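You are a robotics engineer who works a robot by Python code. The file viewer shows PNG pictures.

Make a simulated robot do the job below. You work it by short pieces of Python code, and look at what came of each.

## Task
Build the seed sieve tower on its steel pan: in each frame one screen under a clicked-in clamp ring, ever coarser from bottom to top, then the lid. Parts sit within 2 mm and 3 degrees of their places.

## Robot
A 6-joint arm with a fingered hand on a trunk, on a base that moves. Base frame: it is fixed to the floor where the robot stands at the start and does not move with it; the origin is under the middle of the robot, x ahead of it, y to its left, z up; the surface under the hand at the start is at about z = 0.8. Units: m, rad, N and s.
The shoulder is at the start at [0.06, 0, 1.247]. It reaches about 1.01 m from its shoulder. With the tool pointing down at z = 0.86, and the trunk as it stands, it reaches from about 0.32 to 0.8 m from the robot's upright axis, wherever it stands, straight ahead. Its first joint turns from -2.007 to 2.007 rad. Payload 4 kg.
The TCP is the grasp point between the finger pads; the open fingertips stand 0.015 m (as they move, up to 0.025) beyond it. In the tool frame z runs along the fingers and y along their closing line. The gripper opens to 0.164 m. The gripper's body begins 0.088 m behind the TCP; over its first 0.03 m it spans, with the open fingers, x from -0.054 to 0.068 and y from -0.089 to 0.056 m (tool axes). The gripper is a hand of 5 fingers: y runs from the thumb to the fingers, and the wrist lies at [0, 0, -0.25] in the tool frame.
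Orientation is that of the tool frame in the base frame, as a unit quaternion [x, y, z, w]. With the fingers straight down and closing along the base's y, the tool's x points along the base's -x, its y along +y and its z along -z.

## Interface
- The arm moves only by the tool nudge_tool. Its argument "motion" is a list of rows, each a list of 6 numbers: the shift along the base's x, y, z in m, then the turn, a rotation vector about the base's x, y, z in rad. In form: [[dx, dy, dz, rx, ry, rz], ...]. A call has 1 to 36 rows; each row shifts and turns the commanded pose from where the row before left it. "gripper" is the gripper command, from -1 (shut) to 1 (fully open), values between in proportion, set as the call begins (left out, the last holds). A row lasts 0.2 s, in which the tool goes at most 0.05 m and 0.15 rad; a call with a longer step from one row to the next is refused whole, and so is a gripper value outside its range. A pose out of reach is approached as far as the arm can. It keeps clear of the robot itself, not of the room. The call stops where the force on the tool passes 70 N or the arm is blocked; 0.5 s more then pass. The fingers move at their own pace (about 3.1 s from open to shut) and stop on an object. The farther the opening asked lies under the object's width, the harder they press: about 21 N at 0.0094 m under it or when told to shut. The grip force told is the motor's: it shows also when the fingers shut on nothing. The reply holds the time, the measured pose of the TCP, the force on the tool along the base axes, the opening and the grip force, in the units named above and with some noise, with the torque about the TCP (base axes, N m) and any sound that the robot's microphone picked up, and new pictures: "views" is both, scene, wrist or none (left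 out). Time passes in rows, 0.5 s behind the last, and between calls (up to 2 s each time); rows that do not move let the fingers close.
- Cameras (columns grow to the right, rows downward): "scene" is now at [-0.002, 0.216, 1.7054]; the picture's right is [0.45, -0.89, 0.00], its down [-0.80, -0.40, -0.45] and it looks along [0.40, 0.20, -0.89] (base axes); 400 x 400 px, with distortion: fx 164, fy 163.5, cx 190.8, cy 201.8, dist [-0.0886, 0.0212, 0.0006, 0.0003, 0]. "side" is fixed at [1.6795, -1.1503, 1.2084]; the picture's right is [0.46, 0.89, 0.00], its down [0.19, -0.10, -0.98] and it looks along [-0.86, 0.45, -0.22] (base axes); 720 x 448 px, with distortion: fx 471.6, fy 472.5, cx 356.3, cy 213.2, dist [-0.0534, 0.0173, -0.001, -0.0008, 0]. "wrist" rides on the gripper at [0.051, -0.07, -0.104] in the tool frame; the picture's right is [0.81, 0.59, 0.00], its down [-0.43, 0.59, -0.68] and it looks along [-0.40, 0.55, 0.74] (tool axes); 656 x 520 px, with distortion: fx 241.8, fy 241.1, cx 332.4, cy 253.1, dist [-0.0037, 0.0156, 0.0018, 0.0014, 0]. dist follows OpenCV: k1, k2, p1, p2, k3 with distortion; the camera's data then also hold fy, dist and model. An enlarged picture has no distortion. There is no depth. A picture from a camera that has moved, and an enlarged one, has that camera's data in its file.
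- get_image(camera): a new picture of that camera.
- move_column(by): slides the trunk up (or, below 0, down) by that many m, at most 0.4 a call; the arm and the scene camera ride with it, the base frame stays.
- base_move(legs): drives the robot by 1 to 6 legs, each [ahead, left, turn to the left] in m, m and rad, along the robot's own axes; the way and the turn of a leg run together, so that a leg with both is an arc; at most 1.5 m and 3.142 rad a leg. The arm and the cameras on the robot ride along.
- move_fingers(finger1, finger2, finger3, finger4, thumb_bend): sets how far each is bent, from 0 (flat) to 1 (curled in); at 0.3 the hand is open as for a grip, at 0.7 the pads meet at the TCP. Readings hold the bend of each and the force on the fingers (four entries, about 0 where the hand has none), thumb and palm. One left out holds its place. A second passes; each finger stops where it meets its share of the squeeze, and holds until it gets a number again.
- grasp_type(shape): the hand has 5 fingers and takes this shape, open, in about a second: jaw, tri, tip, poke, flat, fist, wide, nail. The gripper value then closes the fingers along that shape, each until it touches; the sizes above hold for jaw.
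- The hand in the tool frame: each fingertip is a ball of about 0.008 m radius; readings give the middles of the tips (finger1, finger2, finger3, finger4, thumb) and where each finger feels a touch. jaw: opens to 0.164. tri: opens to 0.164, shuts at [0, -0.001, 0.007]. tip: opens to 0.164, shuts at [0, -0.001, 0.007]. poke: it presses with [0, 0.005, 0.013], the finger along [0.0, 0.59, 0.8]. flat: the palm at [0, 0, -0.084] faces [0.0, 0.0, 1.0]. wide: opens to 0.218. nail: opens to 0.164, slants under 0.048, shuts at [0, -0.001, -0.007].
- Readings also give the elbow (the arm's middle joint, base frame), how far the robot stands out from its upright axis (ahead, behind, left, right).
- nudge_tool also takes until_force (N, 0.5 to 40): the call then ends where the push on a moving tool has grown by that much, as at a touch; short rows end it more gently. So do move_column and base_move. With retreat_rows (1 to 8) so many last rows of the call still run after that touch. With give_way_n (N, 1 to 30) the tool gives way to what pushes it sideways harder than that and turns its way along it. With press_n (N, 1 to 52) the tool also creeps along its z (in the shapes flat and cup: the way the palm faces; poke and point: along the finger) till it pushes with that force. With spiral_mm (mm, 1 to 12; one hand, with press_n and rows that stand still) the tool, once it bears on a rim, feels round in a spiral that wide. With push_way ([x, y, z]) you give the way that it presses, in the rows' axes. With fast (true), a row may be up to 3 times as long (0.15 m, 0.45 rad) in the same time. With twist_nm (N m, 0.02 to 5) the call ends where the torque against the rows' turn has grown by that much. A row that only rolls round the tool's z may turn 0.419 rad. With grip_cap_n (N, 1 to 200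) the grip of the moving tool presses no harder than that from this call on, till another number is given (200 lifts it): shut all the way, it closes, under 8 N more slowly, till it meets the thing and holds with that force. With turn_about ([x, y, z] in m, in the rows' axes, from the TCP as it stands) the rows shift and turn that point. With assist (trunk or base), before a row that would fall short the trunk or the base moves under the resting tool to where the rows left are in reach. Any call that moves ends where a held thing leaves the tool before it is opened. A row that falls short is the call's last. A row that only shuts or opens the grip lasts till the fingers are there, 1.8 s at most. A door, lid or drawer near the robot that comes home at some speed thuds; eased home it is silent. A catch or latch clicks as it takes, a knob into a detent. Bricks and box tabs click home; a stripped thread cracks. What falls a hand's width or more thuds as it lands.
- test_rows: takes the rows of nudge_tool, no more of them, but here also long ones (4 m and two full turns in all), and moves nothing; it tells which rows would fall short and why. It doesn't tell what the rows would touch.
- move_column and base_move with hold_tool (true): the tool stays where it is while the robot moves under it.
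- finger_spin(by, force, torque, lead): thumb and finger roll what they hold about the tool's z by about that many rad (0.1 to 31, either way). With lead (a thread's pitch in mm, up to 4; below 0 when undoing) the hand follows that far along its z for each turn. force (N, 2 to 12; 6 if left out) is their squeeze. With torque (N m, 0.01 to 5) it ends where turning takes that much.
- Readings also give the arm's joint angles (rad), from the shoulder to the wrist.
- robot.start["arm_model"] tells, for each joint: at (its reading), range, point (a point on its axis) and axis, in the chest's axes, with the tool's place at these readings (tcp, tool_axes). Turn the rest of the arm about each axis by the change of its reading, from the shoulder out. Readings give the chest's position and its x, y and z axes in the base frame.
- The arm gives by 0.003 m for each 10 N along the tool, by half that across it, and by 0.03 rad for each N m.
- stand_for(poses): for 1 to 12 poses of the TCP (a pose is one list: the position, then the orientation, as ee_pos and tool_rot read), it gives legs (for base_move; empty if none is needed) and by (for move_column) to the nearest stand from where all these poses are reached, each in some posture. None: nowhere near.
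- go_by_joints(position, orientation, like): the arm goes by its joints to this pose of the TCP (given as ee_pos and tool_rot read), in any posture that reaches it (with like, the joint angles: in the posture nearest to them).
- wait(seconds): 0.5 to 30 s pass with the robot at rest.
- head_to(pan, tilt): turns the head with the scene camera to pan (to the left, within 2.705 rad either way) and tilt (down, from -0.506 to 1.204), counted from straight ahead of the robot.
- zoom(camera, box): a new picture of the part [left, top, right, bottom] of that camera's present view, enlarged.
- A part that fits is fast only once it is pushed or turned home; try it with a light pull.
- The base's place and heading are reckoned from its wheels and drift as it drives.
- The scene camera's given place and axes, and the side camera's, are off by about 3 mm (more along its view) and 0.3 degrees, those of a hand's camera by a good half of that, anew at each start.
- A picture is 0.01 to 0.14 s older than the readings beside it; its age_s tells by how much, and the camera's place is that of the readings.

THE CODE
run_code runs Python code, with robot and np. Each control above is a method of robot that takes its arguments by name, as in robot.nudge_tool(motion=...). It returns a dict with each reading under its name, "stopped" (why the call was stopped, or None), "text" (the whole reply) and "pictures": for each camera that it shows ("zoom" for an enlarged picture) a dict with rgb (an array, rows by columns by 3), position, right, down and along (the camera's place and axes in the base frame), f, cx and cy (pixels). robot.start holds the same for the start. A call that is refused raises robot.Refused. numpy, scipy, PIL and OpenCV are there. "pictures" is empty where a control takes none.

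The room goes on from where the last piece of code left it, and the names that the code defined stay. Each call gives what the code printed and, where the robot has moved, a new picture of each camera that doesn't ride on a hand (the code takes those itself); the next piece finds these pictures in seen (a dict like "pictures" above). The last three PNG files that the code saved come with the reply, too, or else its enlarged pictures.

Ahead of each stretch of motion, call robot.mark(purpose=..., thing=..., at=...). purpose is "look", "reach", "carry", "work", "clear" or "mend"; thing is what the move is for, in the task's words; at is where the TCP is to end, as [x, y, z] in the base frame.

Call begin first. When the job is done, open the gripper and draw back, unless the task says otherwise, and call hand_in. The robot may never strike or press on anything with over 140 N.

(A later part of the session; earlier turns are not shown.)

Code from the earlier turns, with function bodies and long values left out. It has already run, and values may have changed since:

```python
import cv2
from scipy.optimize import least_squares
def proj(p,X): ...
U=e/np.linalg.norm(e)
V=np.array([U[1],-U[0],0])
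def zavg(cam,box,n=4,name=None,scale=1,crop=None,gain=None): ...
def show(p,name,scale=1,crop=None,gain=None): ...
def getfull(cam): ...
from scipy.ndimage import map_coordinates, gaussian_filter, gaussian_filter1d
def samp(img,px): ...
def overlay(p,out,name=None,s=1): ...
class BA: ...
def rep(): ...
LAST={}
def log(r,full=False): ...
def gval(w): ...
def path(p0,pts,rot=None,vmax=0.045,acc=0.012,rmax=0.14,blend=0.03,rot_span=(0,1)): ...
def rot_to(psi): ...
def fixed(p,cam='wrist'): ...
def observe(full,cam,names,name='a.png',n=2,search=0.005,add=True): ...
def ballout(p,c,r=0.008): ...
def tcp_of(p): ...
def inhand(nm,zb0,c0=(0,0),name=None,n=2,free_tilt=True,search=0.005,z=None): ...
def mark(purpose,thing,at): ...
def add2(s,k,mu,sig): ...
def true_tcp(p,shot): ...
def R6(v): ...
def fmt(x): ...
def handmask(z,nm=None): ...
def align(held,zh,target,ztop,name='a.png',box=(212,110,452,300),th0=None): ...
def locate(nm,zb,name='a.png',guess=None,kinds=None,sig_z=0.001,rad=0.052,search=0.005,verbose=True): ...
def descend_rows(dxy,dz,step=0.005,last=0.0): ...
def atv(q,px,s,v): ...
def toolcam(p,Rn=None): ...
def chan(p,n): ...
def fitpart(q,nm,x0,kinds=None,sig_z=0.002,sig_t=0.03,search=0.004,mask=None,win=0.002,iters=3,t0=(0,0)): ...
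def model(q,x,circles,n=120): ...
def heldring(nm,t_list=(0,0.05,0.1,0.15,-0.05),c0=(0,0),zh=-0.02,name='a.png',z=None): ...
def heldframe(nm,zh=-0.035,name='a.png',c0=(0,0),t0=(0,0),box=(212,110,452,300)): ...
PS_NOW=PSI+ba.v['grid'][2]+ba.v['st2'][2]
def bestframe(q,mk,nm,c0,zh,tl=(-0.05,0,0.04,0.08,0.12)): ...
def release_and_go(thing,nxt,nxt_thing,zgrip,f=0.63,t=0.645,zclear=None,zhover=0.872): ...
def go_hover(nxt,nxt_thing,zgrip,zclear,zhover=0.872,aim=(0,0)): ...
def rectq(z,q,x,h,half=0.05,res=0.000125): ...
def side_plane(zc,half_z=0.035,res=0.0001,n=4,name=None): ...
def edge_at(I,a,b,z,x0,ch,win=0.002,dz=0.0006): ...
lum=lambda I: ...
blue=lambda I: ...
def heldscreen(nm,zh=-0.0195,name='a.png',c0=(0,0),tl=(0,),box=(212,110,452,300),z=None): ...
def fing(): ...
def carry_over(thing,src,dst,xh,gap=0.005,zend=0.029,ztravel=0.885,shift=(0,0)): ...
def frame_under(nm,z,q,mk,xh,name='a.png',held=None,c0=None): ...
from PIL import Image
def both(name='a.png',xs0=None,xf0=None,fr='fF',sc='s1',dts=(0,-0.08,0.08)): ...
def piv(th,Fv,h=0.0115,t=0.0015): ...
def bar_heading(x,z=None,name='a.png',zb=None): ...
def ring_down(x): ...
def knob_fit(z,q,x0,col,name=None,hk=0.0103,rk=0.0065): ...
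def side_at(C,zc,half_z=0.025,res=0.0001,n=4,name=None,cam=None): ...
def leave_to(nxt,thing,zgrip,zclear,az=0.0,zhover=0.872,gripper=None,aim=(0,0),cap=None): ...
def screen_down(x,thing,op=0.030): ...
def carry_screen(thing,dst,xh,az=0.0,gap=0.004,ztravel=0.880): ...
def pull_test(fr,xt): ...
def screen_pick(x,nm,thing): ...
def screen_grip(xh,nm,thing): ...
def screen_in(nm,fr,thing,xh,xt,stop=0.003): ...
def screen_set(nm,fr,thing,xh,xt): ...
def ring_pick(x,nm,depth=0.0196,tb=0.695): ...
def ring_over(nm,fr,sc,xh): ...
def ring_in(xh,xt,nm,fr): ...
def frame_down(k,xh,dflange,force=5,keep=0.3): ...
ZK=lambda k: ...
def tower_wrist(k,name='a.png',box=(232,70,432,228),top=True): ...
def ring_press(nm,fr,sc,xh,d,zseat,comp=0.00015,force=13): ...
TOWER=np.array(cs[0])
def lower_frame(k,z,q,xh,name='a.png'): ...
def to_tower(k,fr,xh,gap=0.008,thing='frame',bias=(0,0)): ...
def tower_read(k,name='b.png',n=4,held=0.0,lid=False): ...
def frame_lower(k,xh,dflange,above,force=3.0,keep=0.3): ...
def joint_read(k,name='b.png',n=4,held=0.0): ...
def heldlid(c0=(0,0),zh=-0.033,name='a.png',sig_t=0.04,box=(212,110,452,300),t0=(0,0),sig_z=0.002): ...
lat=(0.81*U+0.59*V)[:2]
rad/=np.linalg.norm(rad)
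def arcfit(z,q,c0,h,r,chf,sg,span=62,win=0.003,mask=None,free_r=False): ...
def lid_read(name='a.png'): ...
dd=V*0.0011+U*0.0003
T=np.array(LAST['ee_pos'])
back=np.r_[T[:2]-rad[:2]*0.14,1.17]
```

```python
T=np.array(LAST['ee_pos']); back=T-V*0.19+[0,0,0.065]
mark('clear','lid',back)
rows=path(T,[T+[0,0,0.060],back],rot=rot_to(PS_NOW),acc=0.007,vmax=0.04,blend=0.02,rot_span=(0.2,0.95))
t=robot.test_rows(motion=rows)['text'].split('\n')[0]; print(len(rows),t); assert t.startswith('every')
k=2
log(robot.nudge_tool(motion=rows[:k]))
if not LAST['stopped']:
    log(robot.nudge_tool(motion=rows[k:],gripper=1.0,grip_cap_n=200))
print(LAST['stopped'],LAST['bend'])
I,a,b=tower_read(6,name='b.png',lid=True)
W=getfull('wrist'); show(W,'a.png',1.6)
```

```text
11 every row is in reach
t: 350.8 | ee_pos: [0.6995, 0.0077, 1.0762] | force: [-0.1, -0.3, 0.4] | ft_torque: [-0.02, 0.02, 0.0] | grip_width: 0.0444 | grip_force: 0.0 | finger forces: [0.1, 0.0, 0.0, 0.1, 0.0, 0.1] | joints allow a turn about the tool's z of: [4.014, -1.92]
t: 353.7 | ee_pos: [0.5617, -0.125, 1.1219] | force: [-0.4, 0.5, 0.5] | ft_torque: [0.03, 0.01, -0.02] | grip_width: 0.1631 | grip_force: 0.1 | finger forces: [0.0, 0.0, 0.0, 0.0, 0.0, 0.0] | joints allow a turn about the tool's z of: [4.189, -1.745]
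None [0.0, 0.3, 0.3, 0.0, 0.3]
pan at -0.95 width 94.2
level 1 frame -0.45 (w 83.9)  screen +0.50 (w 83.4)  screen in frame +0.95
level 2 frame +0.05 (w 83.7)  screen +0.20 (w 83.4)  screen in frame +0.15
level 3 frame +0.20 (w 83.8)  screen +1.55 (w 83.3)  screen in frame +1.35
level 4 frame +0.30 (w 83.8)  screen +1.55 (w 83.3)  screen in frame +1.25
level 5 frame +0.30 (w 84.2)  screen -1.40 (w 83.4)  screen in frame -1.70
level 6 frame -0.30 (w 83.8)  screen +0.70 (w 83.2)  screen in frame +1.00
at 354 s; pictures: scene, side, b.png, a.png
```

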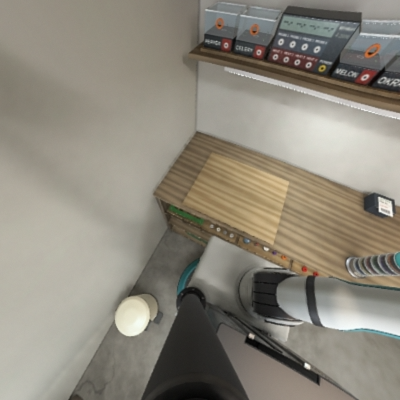

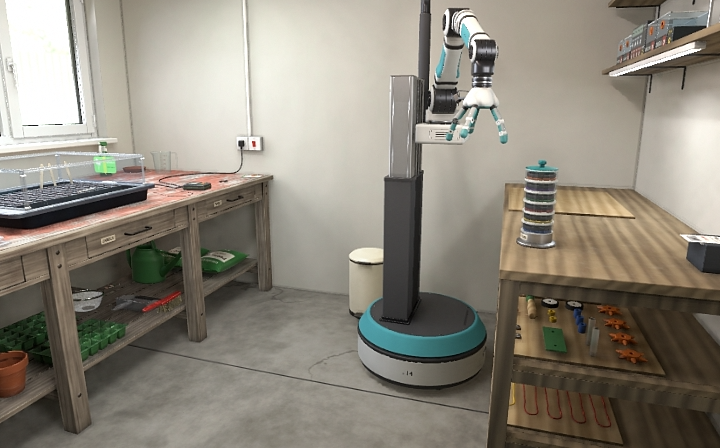

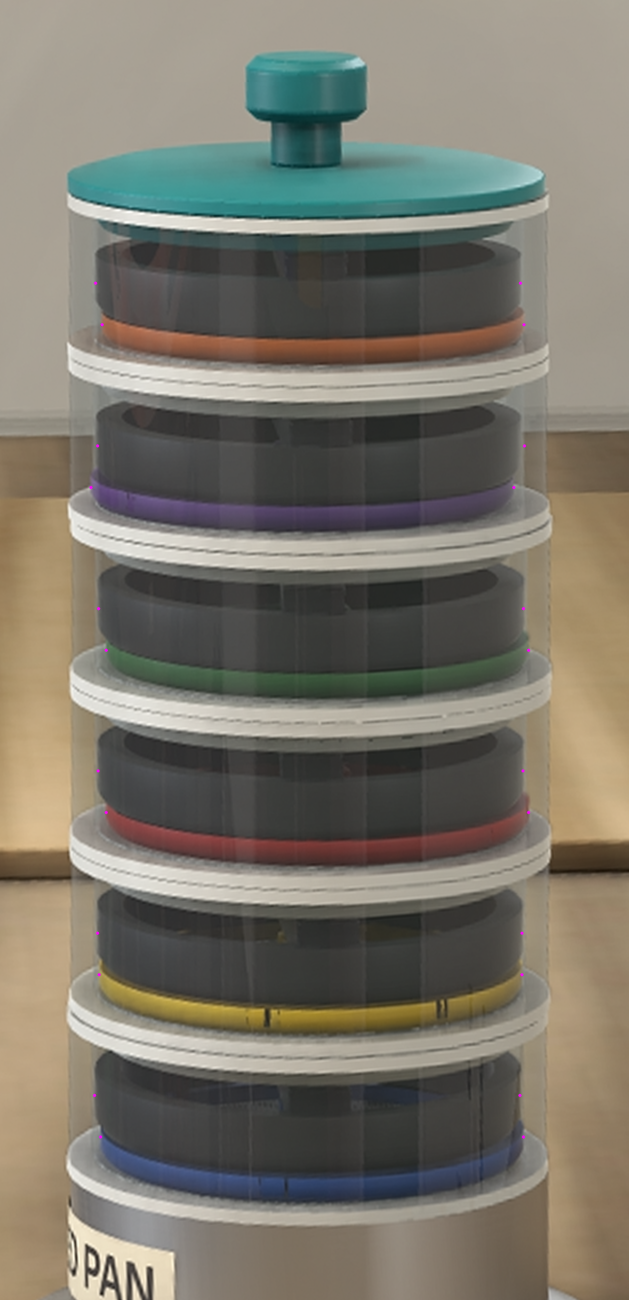

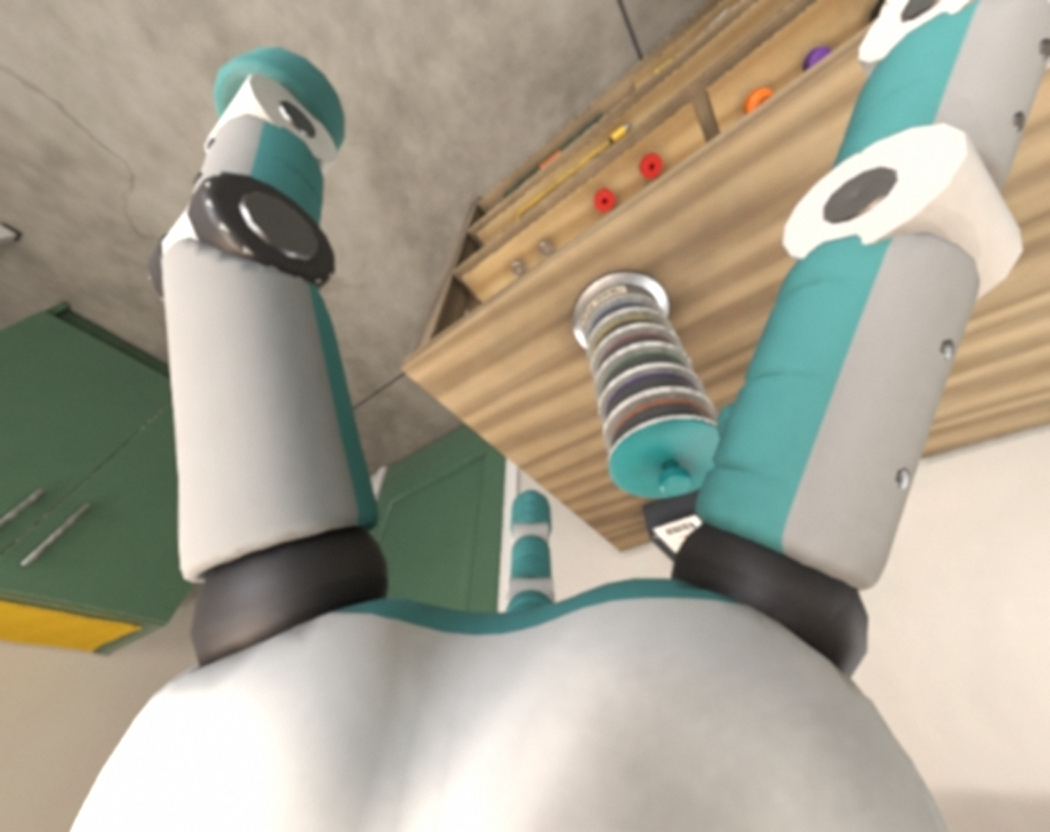

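```python
z=zavg('wrist',(348,160,468,320),6); q=toolcam(z); T=np.array(LAST['ee_pos'])
c0=np.array(TOWER)-T[:2]; dv=c0-q['position'][:2]; dv/=np.linalg.norm(dv); e=np.array([-dv[1],dv[0]]); print('across dir uv',e@U[:2],e@V[:2])
aa=np.arange(-0.065,0.065,0.00015); bb=np.arange(1.065,0.775,-0.00022)
X=np.stack([c0[0]+aa[None,:]*e[0]+0*bb[:,None],c0[1]+aa[None,:]*e[1]+0*bb[:,None],bb[:,None]-T[2]+0*aa[None,:]],-1)
px=proj(q,X.reshape(-1,3)).reshape(len(bb),len(aa),2).astype(np.float32)
J=cv2.remap(np.clip(z['rgb'],0,255).astype(np.uint8),px[...,0],px[...,1],cv2.INTER_CUBIC)
for s in(-0.047,0.047): J[::12,int((s-aa[0])/0.00015)]=(255,0,255)
Image.fromarray(J).save('a.png')
show(z,'b.png',1.6)
S=getfull('scene'); zz=zavg('scene',(150,120,400,320),3,name='c.png',scale=1.6)
```

```text
across dir uv 0.982150922019042 0.18809456764390065
at 354 s; pictures: a.png, b.png, c.png
```

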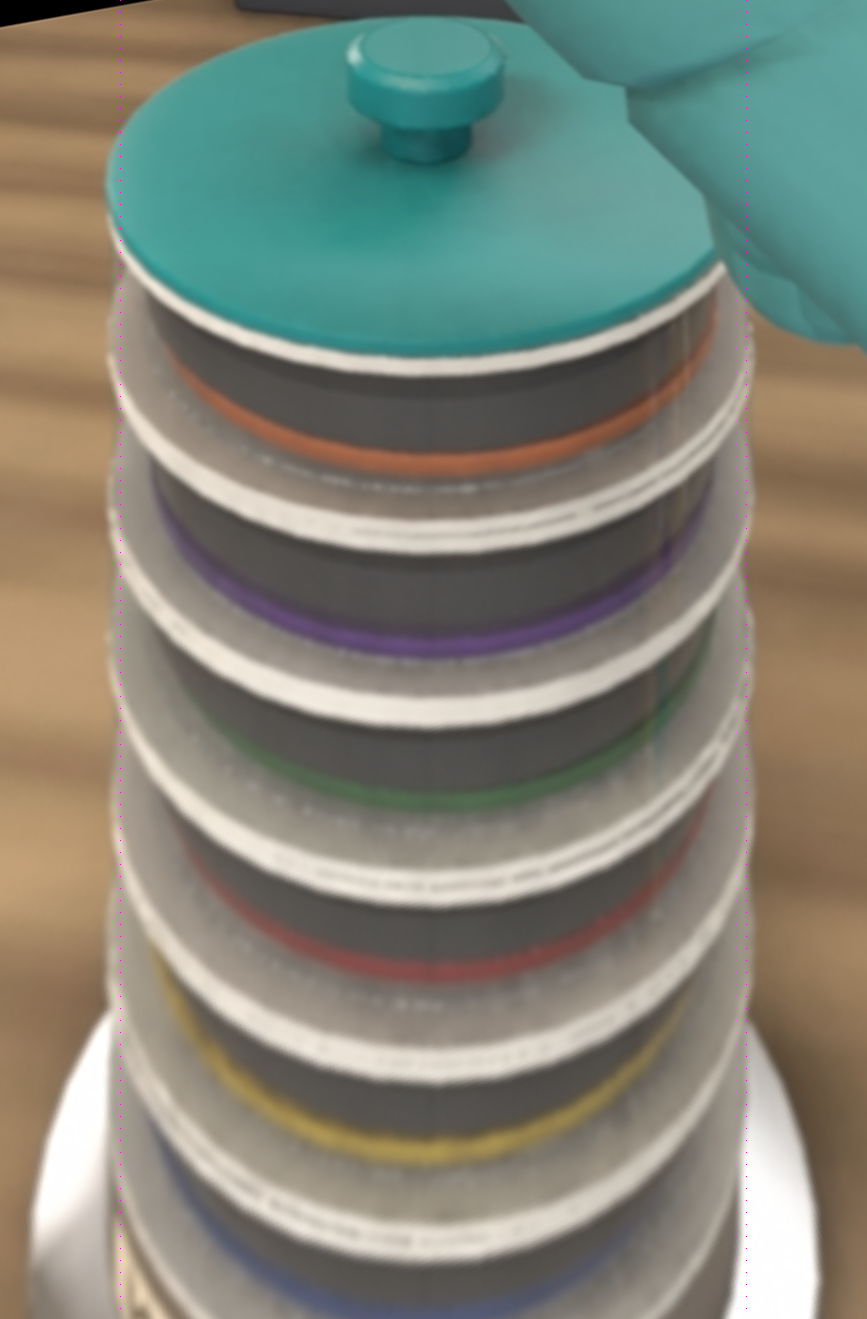

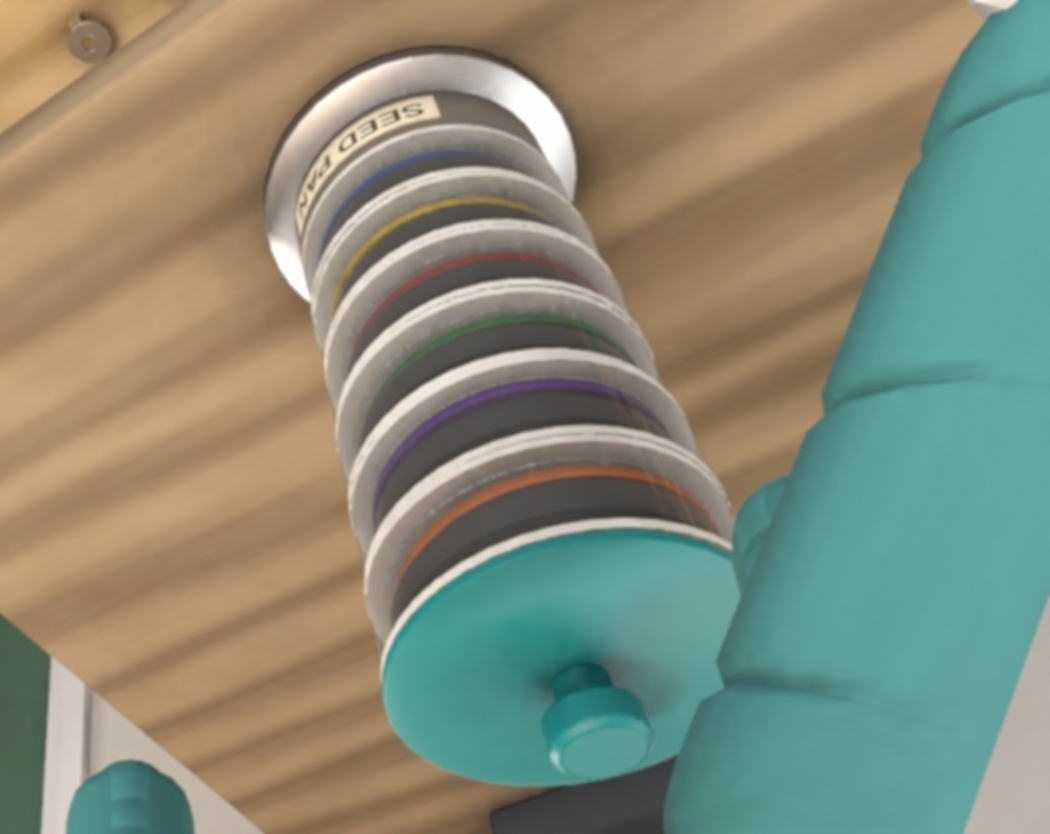

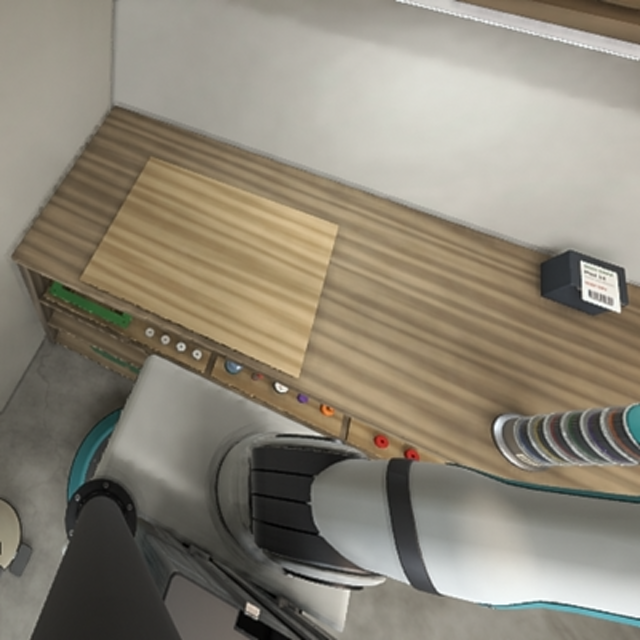

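```python
def circfit(z,q,c0,h,r,chf,sg,a0,a1,win=0.0015,two=True):
    I=gaussian_filter(chf(z['rgb'].astype(float)),0.7); c=np.array(c0,float)
    dv=q['position'][:2]-c; dv/=np.linalg.norm(dv); la=np.array([-dv[1],dv[0]]); la*=np.sign(la@U[:2])
    a=np.arange(a0,a1+0.1,1.0); th=np.radians(np.r_[-a,a]); E=np.c_[np.outer(np.cos(th),dv)+np.outer(np.sin(th),la),0*th]; dr=0
    for it in range(3):
        w=win if it==0 else 0.001; t=np.arange(-w,w+1e-9,0.00005); o=np.r_[c,h]
        pr=samp(I,proj(q,(o+(r+dr+t)[None,:,None]*E[:,None,:]).reshape(-1,3))).reshape(len(E),-1)
        g=-sg*gaussian_filter1d(pr,5,axis=1,order=1,mode='nearest'); k=g.argmax(1); rr=t[k]; P=proj(q,o+(r+dr+rr)[:,None]*E); ok=(k>0)&(k<len(t)-1)
        s=least_squares(lambda x:np.r_[(rr[ok]-E[ok,:2]@x[:2]-x[2])/0.00015,(dr+x[2])/0.0005],[0,0,0],loss='cauchy'); c=c+s.x[:2]; dr+=s.x[2]
    return c,P[ok],np.median(np.abs(s.fun)),la,dr
z=zavg('wrist',(348,160,458,310),8); q=toolcam(z); T=np.array(LAST['ee_pos']); c0=np.array(TOWER)-T[:2]
L=lambda A:A.mean(2); ov=[]; out={}
items=[('pan foot',0.8005,0.058,lambda A:A[...,2],1,35,100,0.003),('flange1',0.836,0.047,L,1,0,62,0.0025)]+[('rim%d'%j,ZK(j)+0.0353,0.047,L,1,0,66,0.002) for j in range(1,7)]
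for nm,h,r,chf,sg,a0,a1,win in items:
    c,P,e,la,dr=circfit(z,q,c0,h-T[2],r,chf,sg,a0,a1,win); ov.append(('',P)); out[nm]=c
    print(nm,'across',round(1000*(c-c0)@la,2),'along',round(1000*(c-c0)@np.array([-la[1],la[0]]),2),'dr',round(1000*dr,2),round(e,2),len(P))
cols=[lambda A:A[...,2]-A[...,0],lambda A:A[...,1]-A[...,2],lambda A:A[...,0]-A[...,1],lambda A:A[...,1]-A[...,0],lambda A:A[...,2]-A[...,1],lambda A:A[...,0]-A[...,2]]
for j in range(1,7):
    c,P,e,la,dr=circfit(z,q,c0+V[:2]*[0.0005,0.0002,0.0015,0.0015,-0.0014,0.0007][j-1],ZK(j)+0.010-T[2],0.0414,cols[j-1],1,0,58,0.0025); ov.append(('',P))
    print('screen',j,'across',round(1000*(c-c0)@la,2),'along',round(1000*(c-c0)@np.array([-la[1],la[0]]),2),'dr',round(1000*dr,2),round(e,2),len(P))
print(la@U[:2],la@V[:2]); overlay(z,ov,'a.png',2)
```

```text
pan foot across -1.51 along -3.46 dr 0.47 0.61 132
flange1 across -0.95 along -0.98 dr 0.67 0.33 126
rim1 across -0.95 along -0.59 dr 0.41 0.33 133
rim2 across -0.13 along -0.77 dr 0.31 0.33 134
rim3 across -0.04 along -0.93 dr 0.45 0.32 134
rim4 across -0.75 along -1.04 dr 0.31 0.32 134
rim5 across -0.21 along -0.73 dr 0.42 0.32 134
rim6 across -0.7 along -0.93 dr 0.45 0.32 134
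screen 1 across -1.63 along -3.31 dr 1.41 0.33 118
screen 2 across -0.93 along -2.34 dr 0.73 0.33 118
screen 3 across 0.23 along -3.93 dr 1.13 0.32 118
screen 4 across 0.41 along -3.82 dr 0.96 0.6 118
screen 5 across -0.21 along -0.5 dr 0.24 0.35 118
screen 6 across 0.52 along -1.97 dr -0.17 0.34 118
0.9822441359464069 0.18760718909171992
at 354 s; pictures: a.png
```

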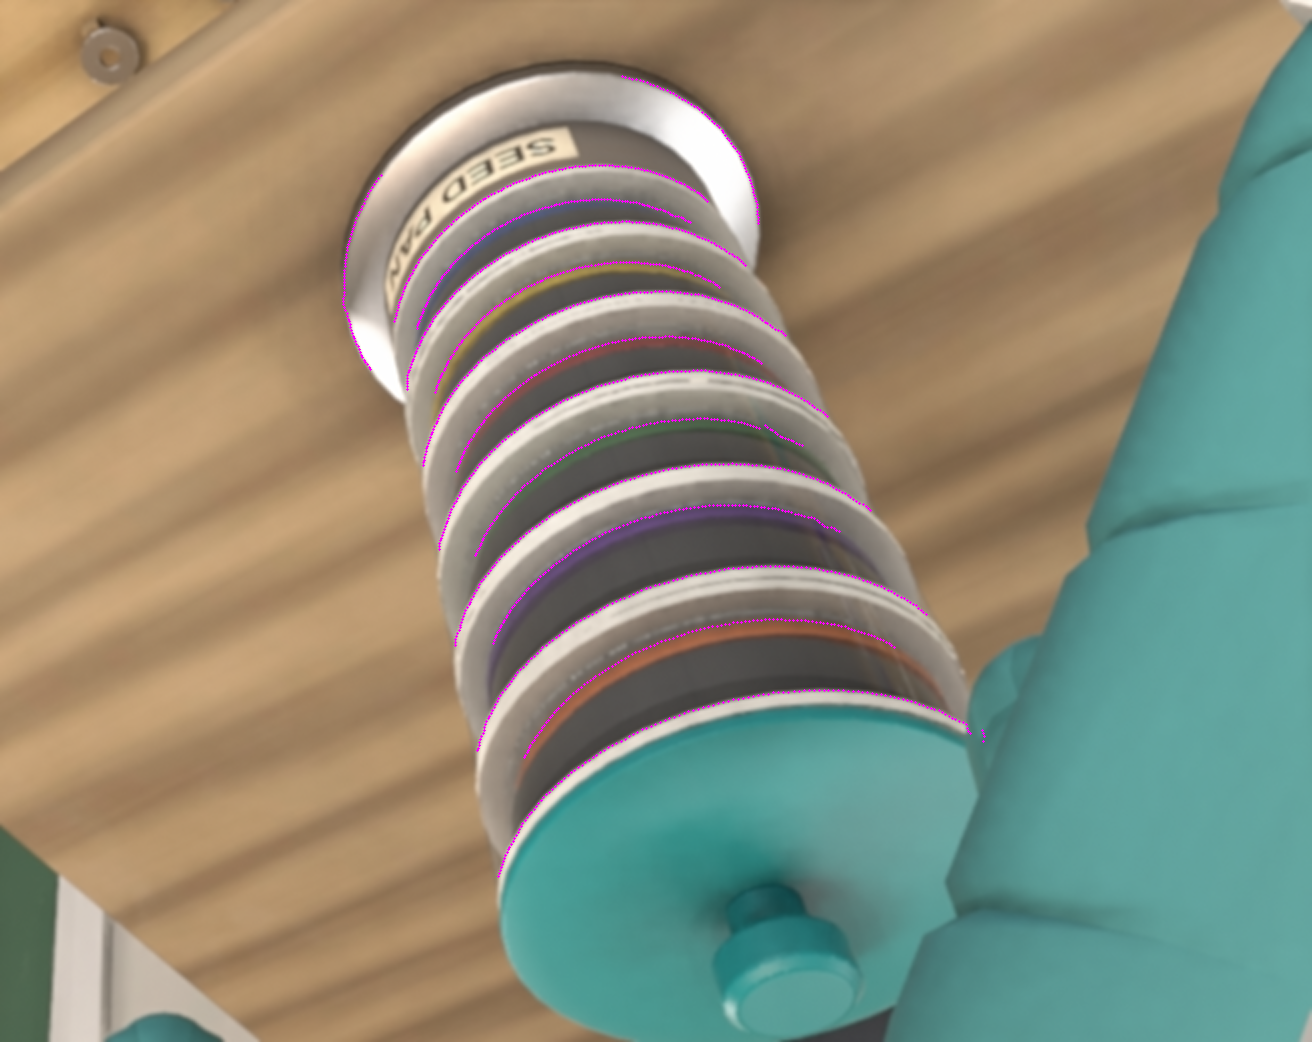

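```python
z=zavg('wrist',(352,165,432,245),8); q=toolcam(z); print(z['rgb'].shape,z['f'])
aa=np.arange(-0.066,0.066,0.0001); bb=np.arange(0.90,0.735,-0.00016)
X=np.stack([c0[0]+aa[None,:]*la[0]+0*bb[:,None],c0[1]+aa[None,:]*la[1]+0*bb[:,None],bb[:,None]-T[2]+0*aa[None,:]],-1)
px=proj(q,X.reshape(-1,3)).reshape(len(bb),len(aa),2).astype(np.float32)
J=cv2.remap(np.clip(z['rgb'],0,255).astype(np.uint8),px[...,0],px[...,1],cv2.INTER_CUBIC)
Image.fromarray(J).save('a.png')
# mirror symmetry of horizontal bands
G=gaussian_filter(J.astype(float).mean(2),1.5); Gx=np.abs(np.gradient(G,axis=1)); Gy=np.abs(np.gradient(G,axis=0)); M=np.hypot(Gx,Gy); M=np.sqrt(M)
for lo,hi in[(0.80,0.74),(0.82,0.80),(0.84,0.82),(0.86,0.84),(0.88,0.86)]:
    r=(bb<=lo)&(bb>hi); best=[]
    for s in np.arange(-30,11):
        cidx=660+s; w=600 if hi<0.81 else 500; A=M[r,cidx-w:cidx]; B=M[r,cidx:cidx+w][:,::-1]; best.append(np.corrcoef(A.ravel(),B.ravel())[0,1])
    k=int(np.argmax(best)); print(lo,hi,'axis',(k-30-0.5)*0.1,'corr',round(best[k],2))
ov=[]
for nm,h,r,chf,sg,a0,a1,win in [('junction',0.808,0.047,L,-1,0,70,0.0025),('junction',0.806,0.047,L,-1,30,75,0.0025),('foot',0.803,0.058,lambda A:A[...,2]/(A[...,0]+5),1,0,100,0.003),('foot',0.800,0.058,lambda A:A[...,2]/(A[...,0]+5),1,40,100,0.003),('flange1',0.836,0.047,L,1,0,62,0.0025),('rim1',ZK(1)+0.0353,0.047,L,1,0,66,0.002),('rim2',ZK(2)+0.0353,0.047,L,1,0,66,0.002)]:
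    c,P,e,la_,dr=circfit(z,q,c0,h-T[2],r,chf,sg,a0,a1,win); ov.append(('',P))
    print(nm,h,'across',round(1000*(c-c0)@la,2),'along',round(1000*(c-c0)@np.array([-la[1],la[0]]),2),'dr',round(1000*dr,2),round(e,2),len(P))
overlay(z,ov,'b.png',2.2)
```

```text
(521, 656, 3) 1566.6
0.8 0.74 axis -1.1500000000000001 corr 0.45
0.82 0.8 axis -1.25 corr 0.62
0.84 0.82 axis 0.05 corr 0.74
0.86 0.84 axis -0.05 corr 0.7
0.88 0.86 axis -0.05 corr 0.84
junction 0.808 across -1.41 along -1.58 dr 0.17 0.36 142
junction 0.806 across -1.43 along -2.88 dr 0.4 0.45 92
foot 0.803 across -1.38 along -1.82 dr 0.33 0.66 202
foot 0.8 across -1.37 along -4.02 dr 0.81 0.64 122
flange1 0.836 across -0.86 along -1.23 dr 0.59 0.32 126
rim1 0.8653 across -0.83 along -0.95 dr 0.45 0.32 134
rim2 0.8973 across -0.02 along -1.14 dr 0.37 0.33 134
at 354 s; pictures: a.png, b.png
```

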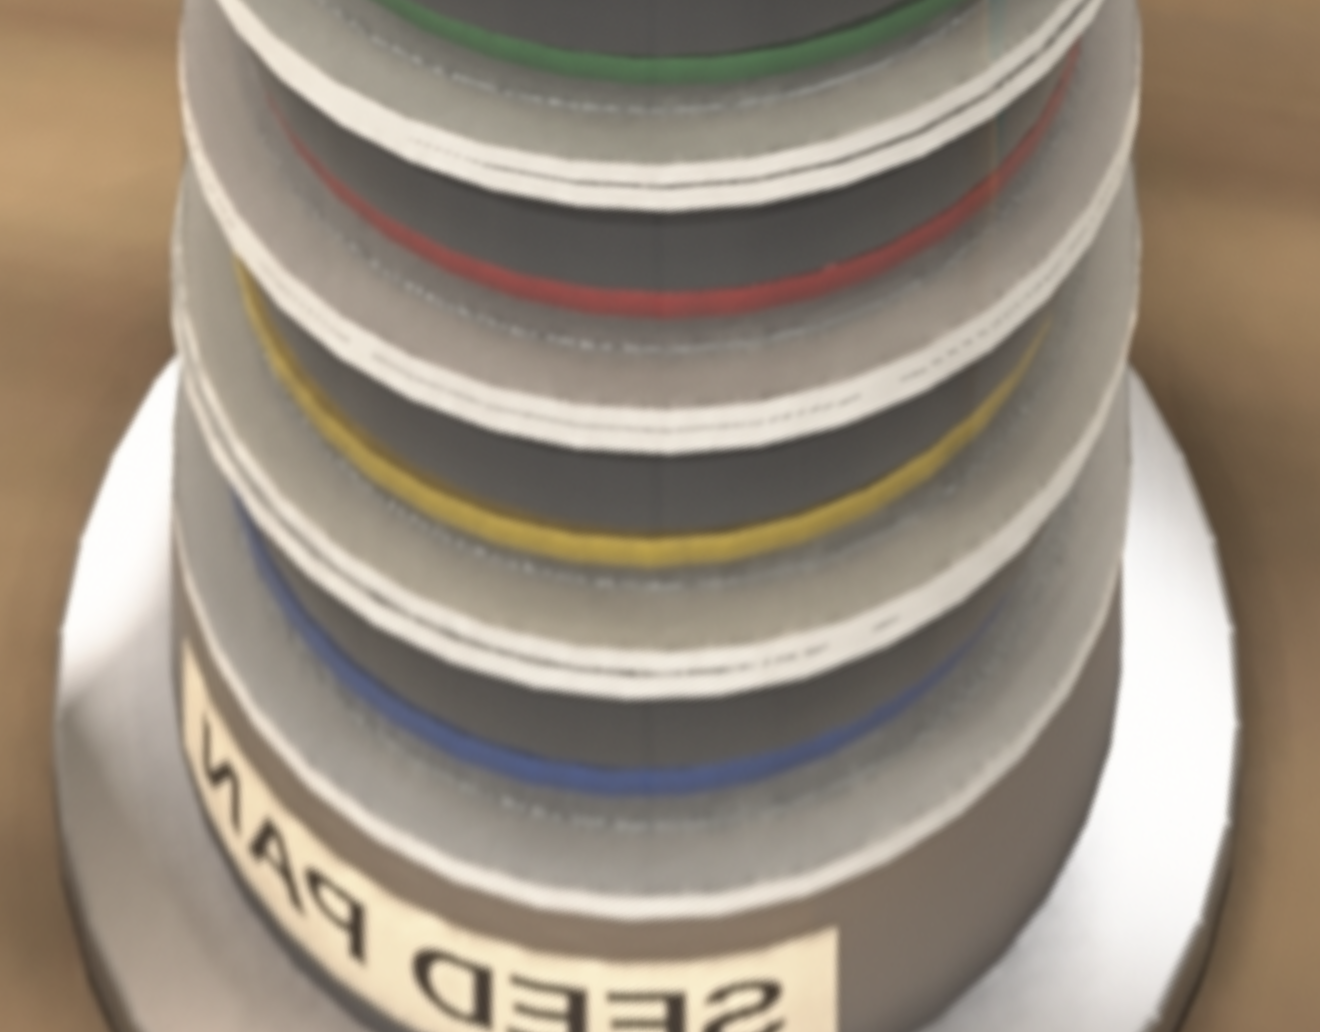

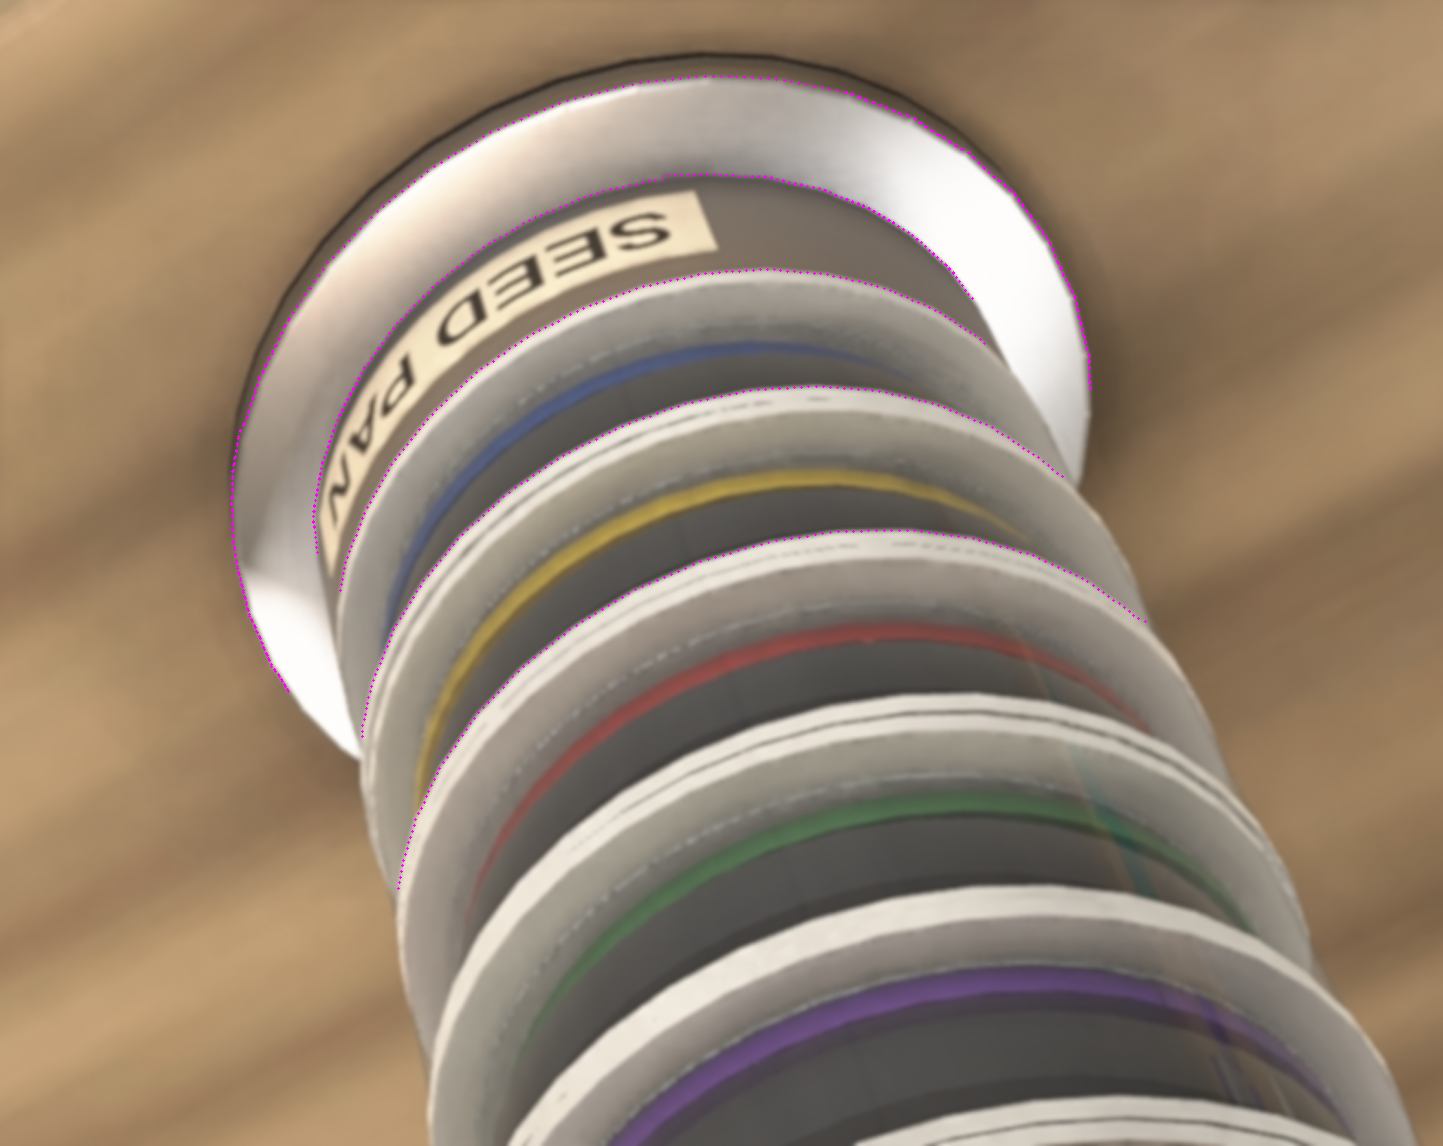

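Request:
hand_in()

```text
Handed in.
```

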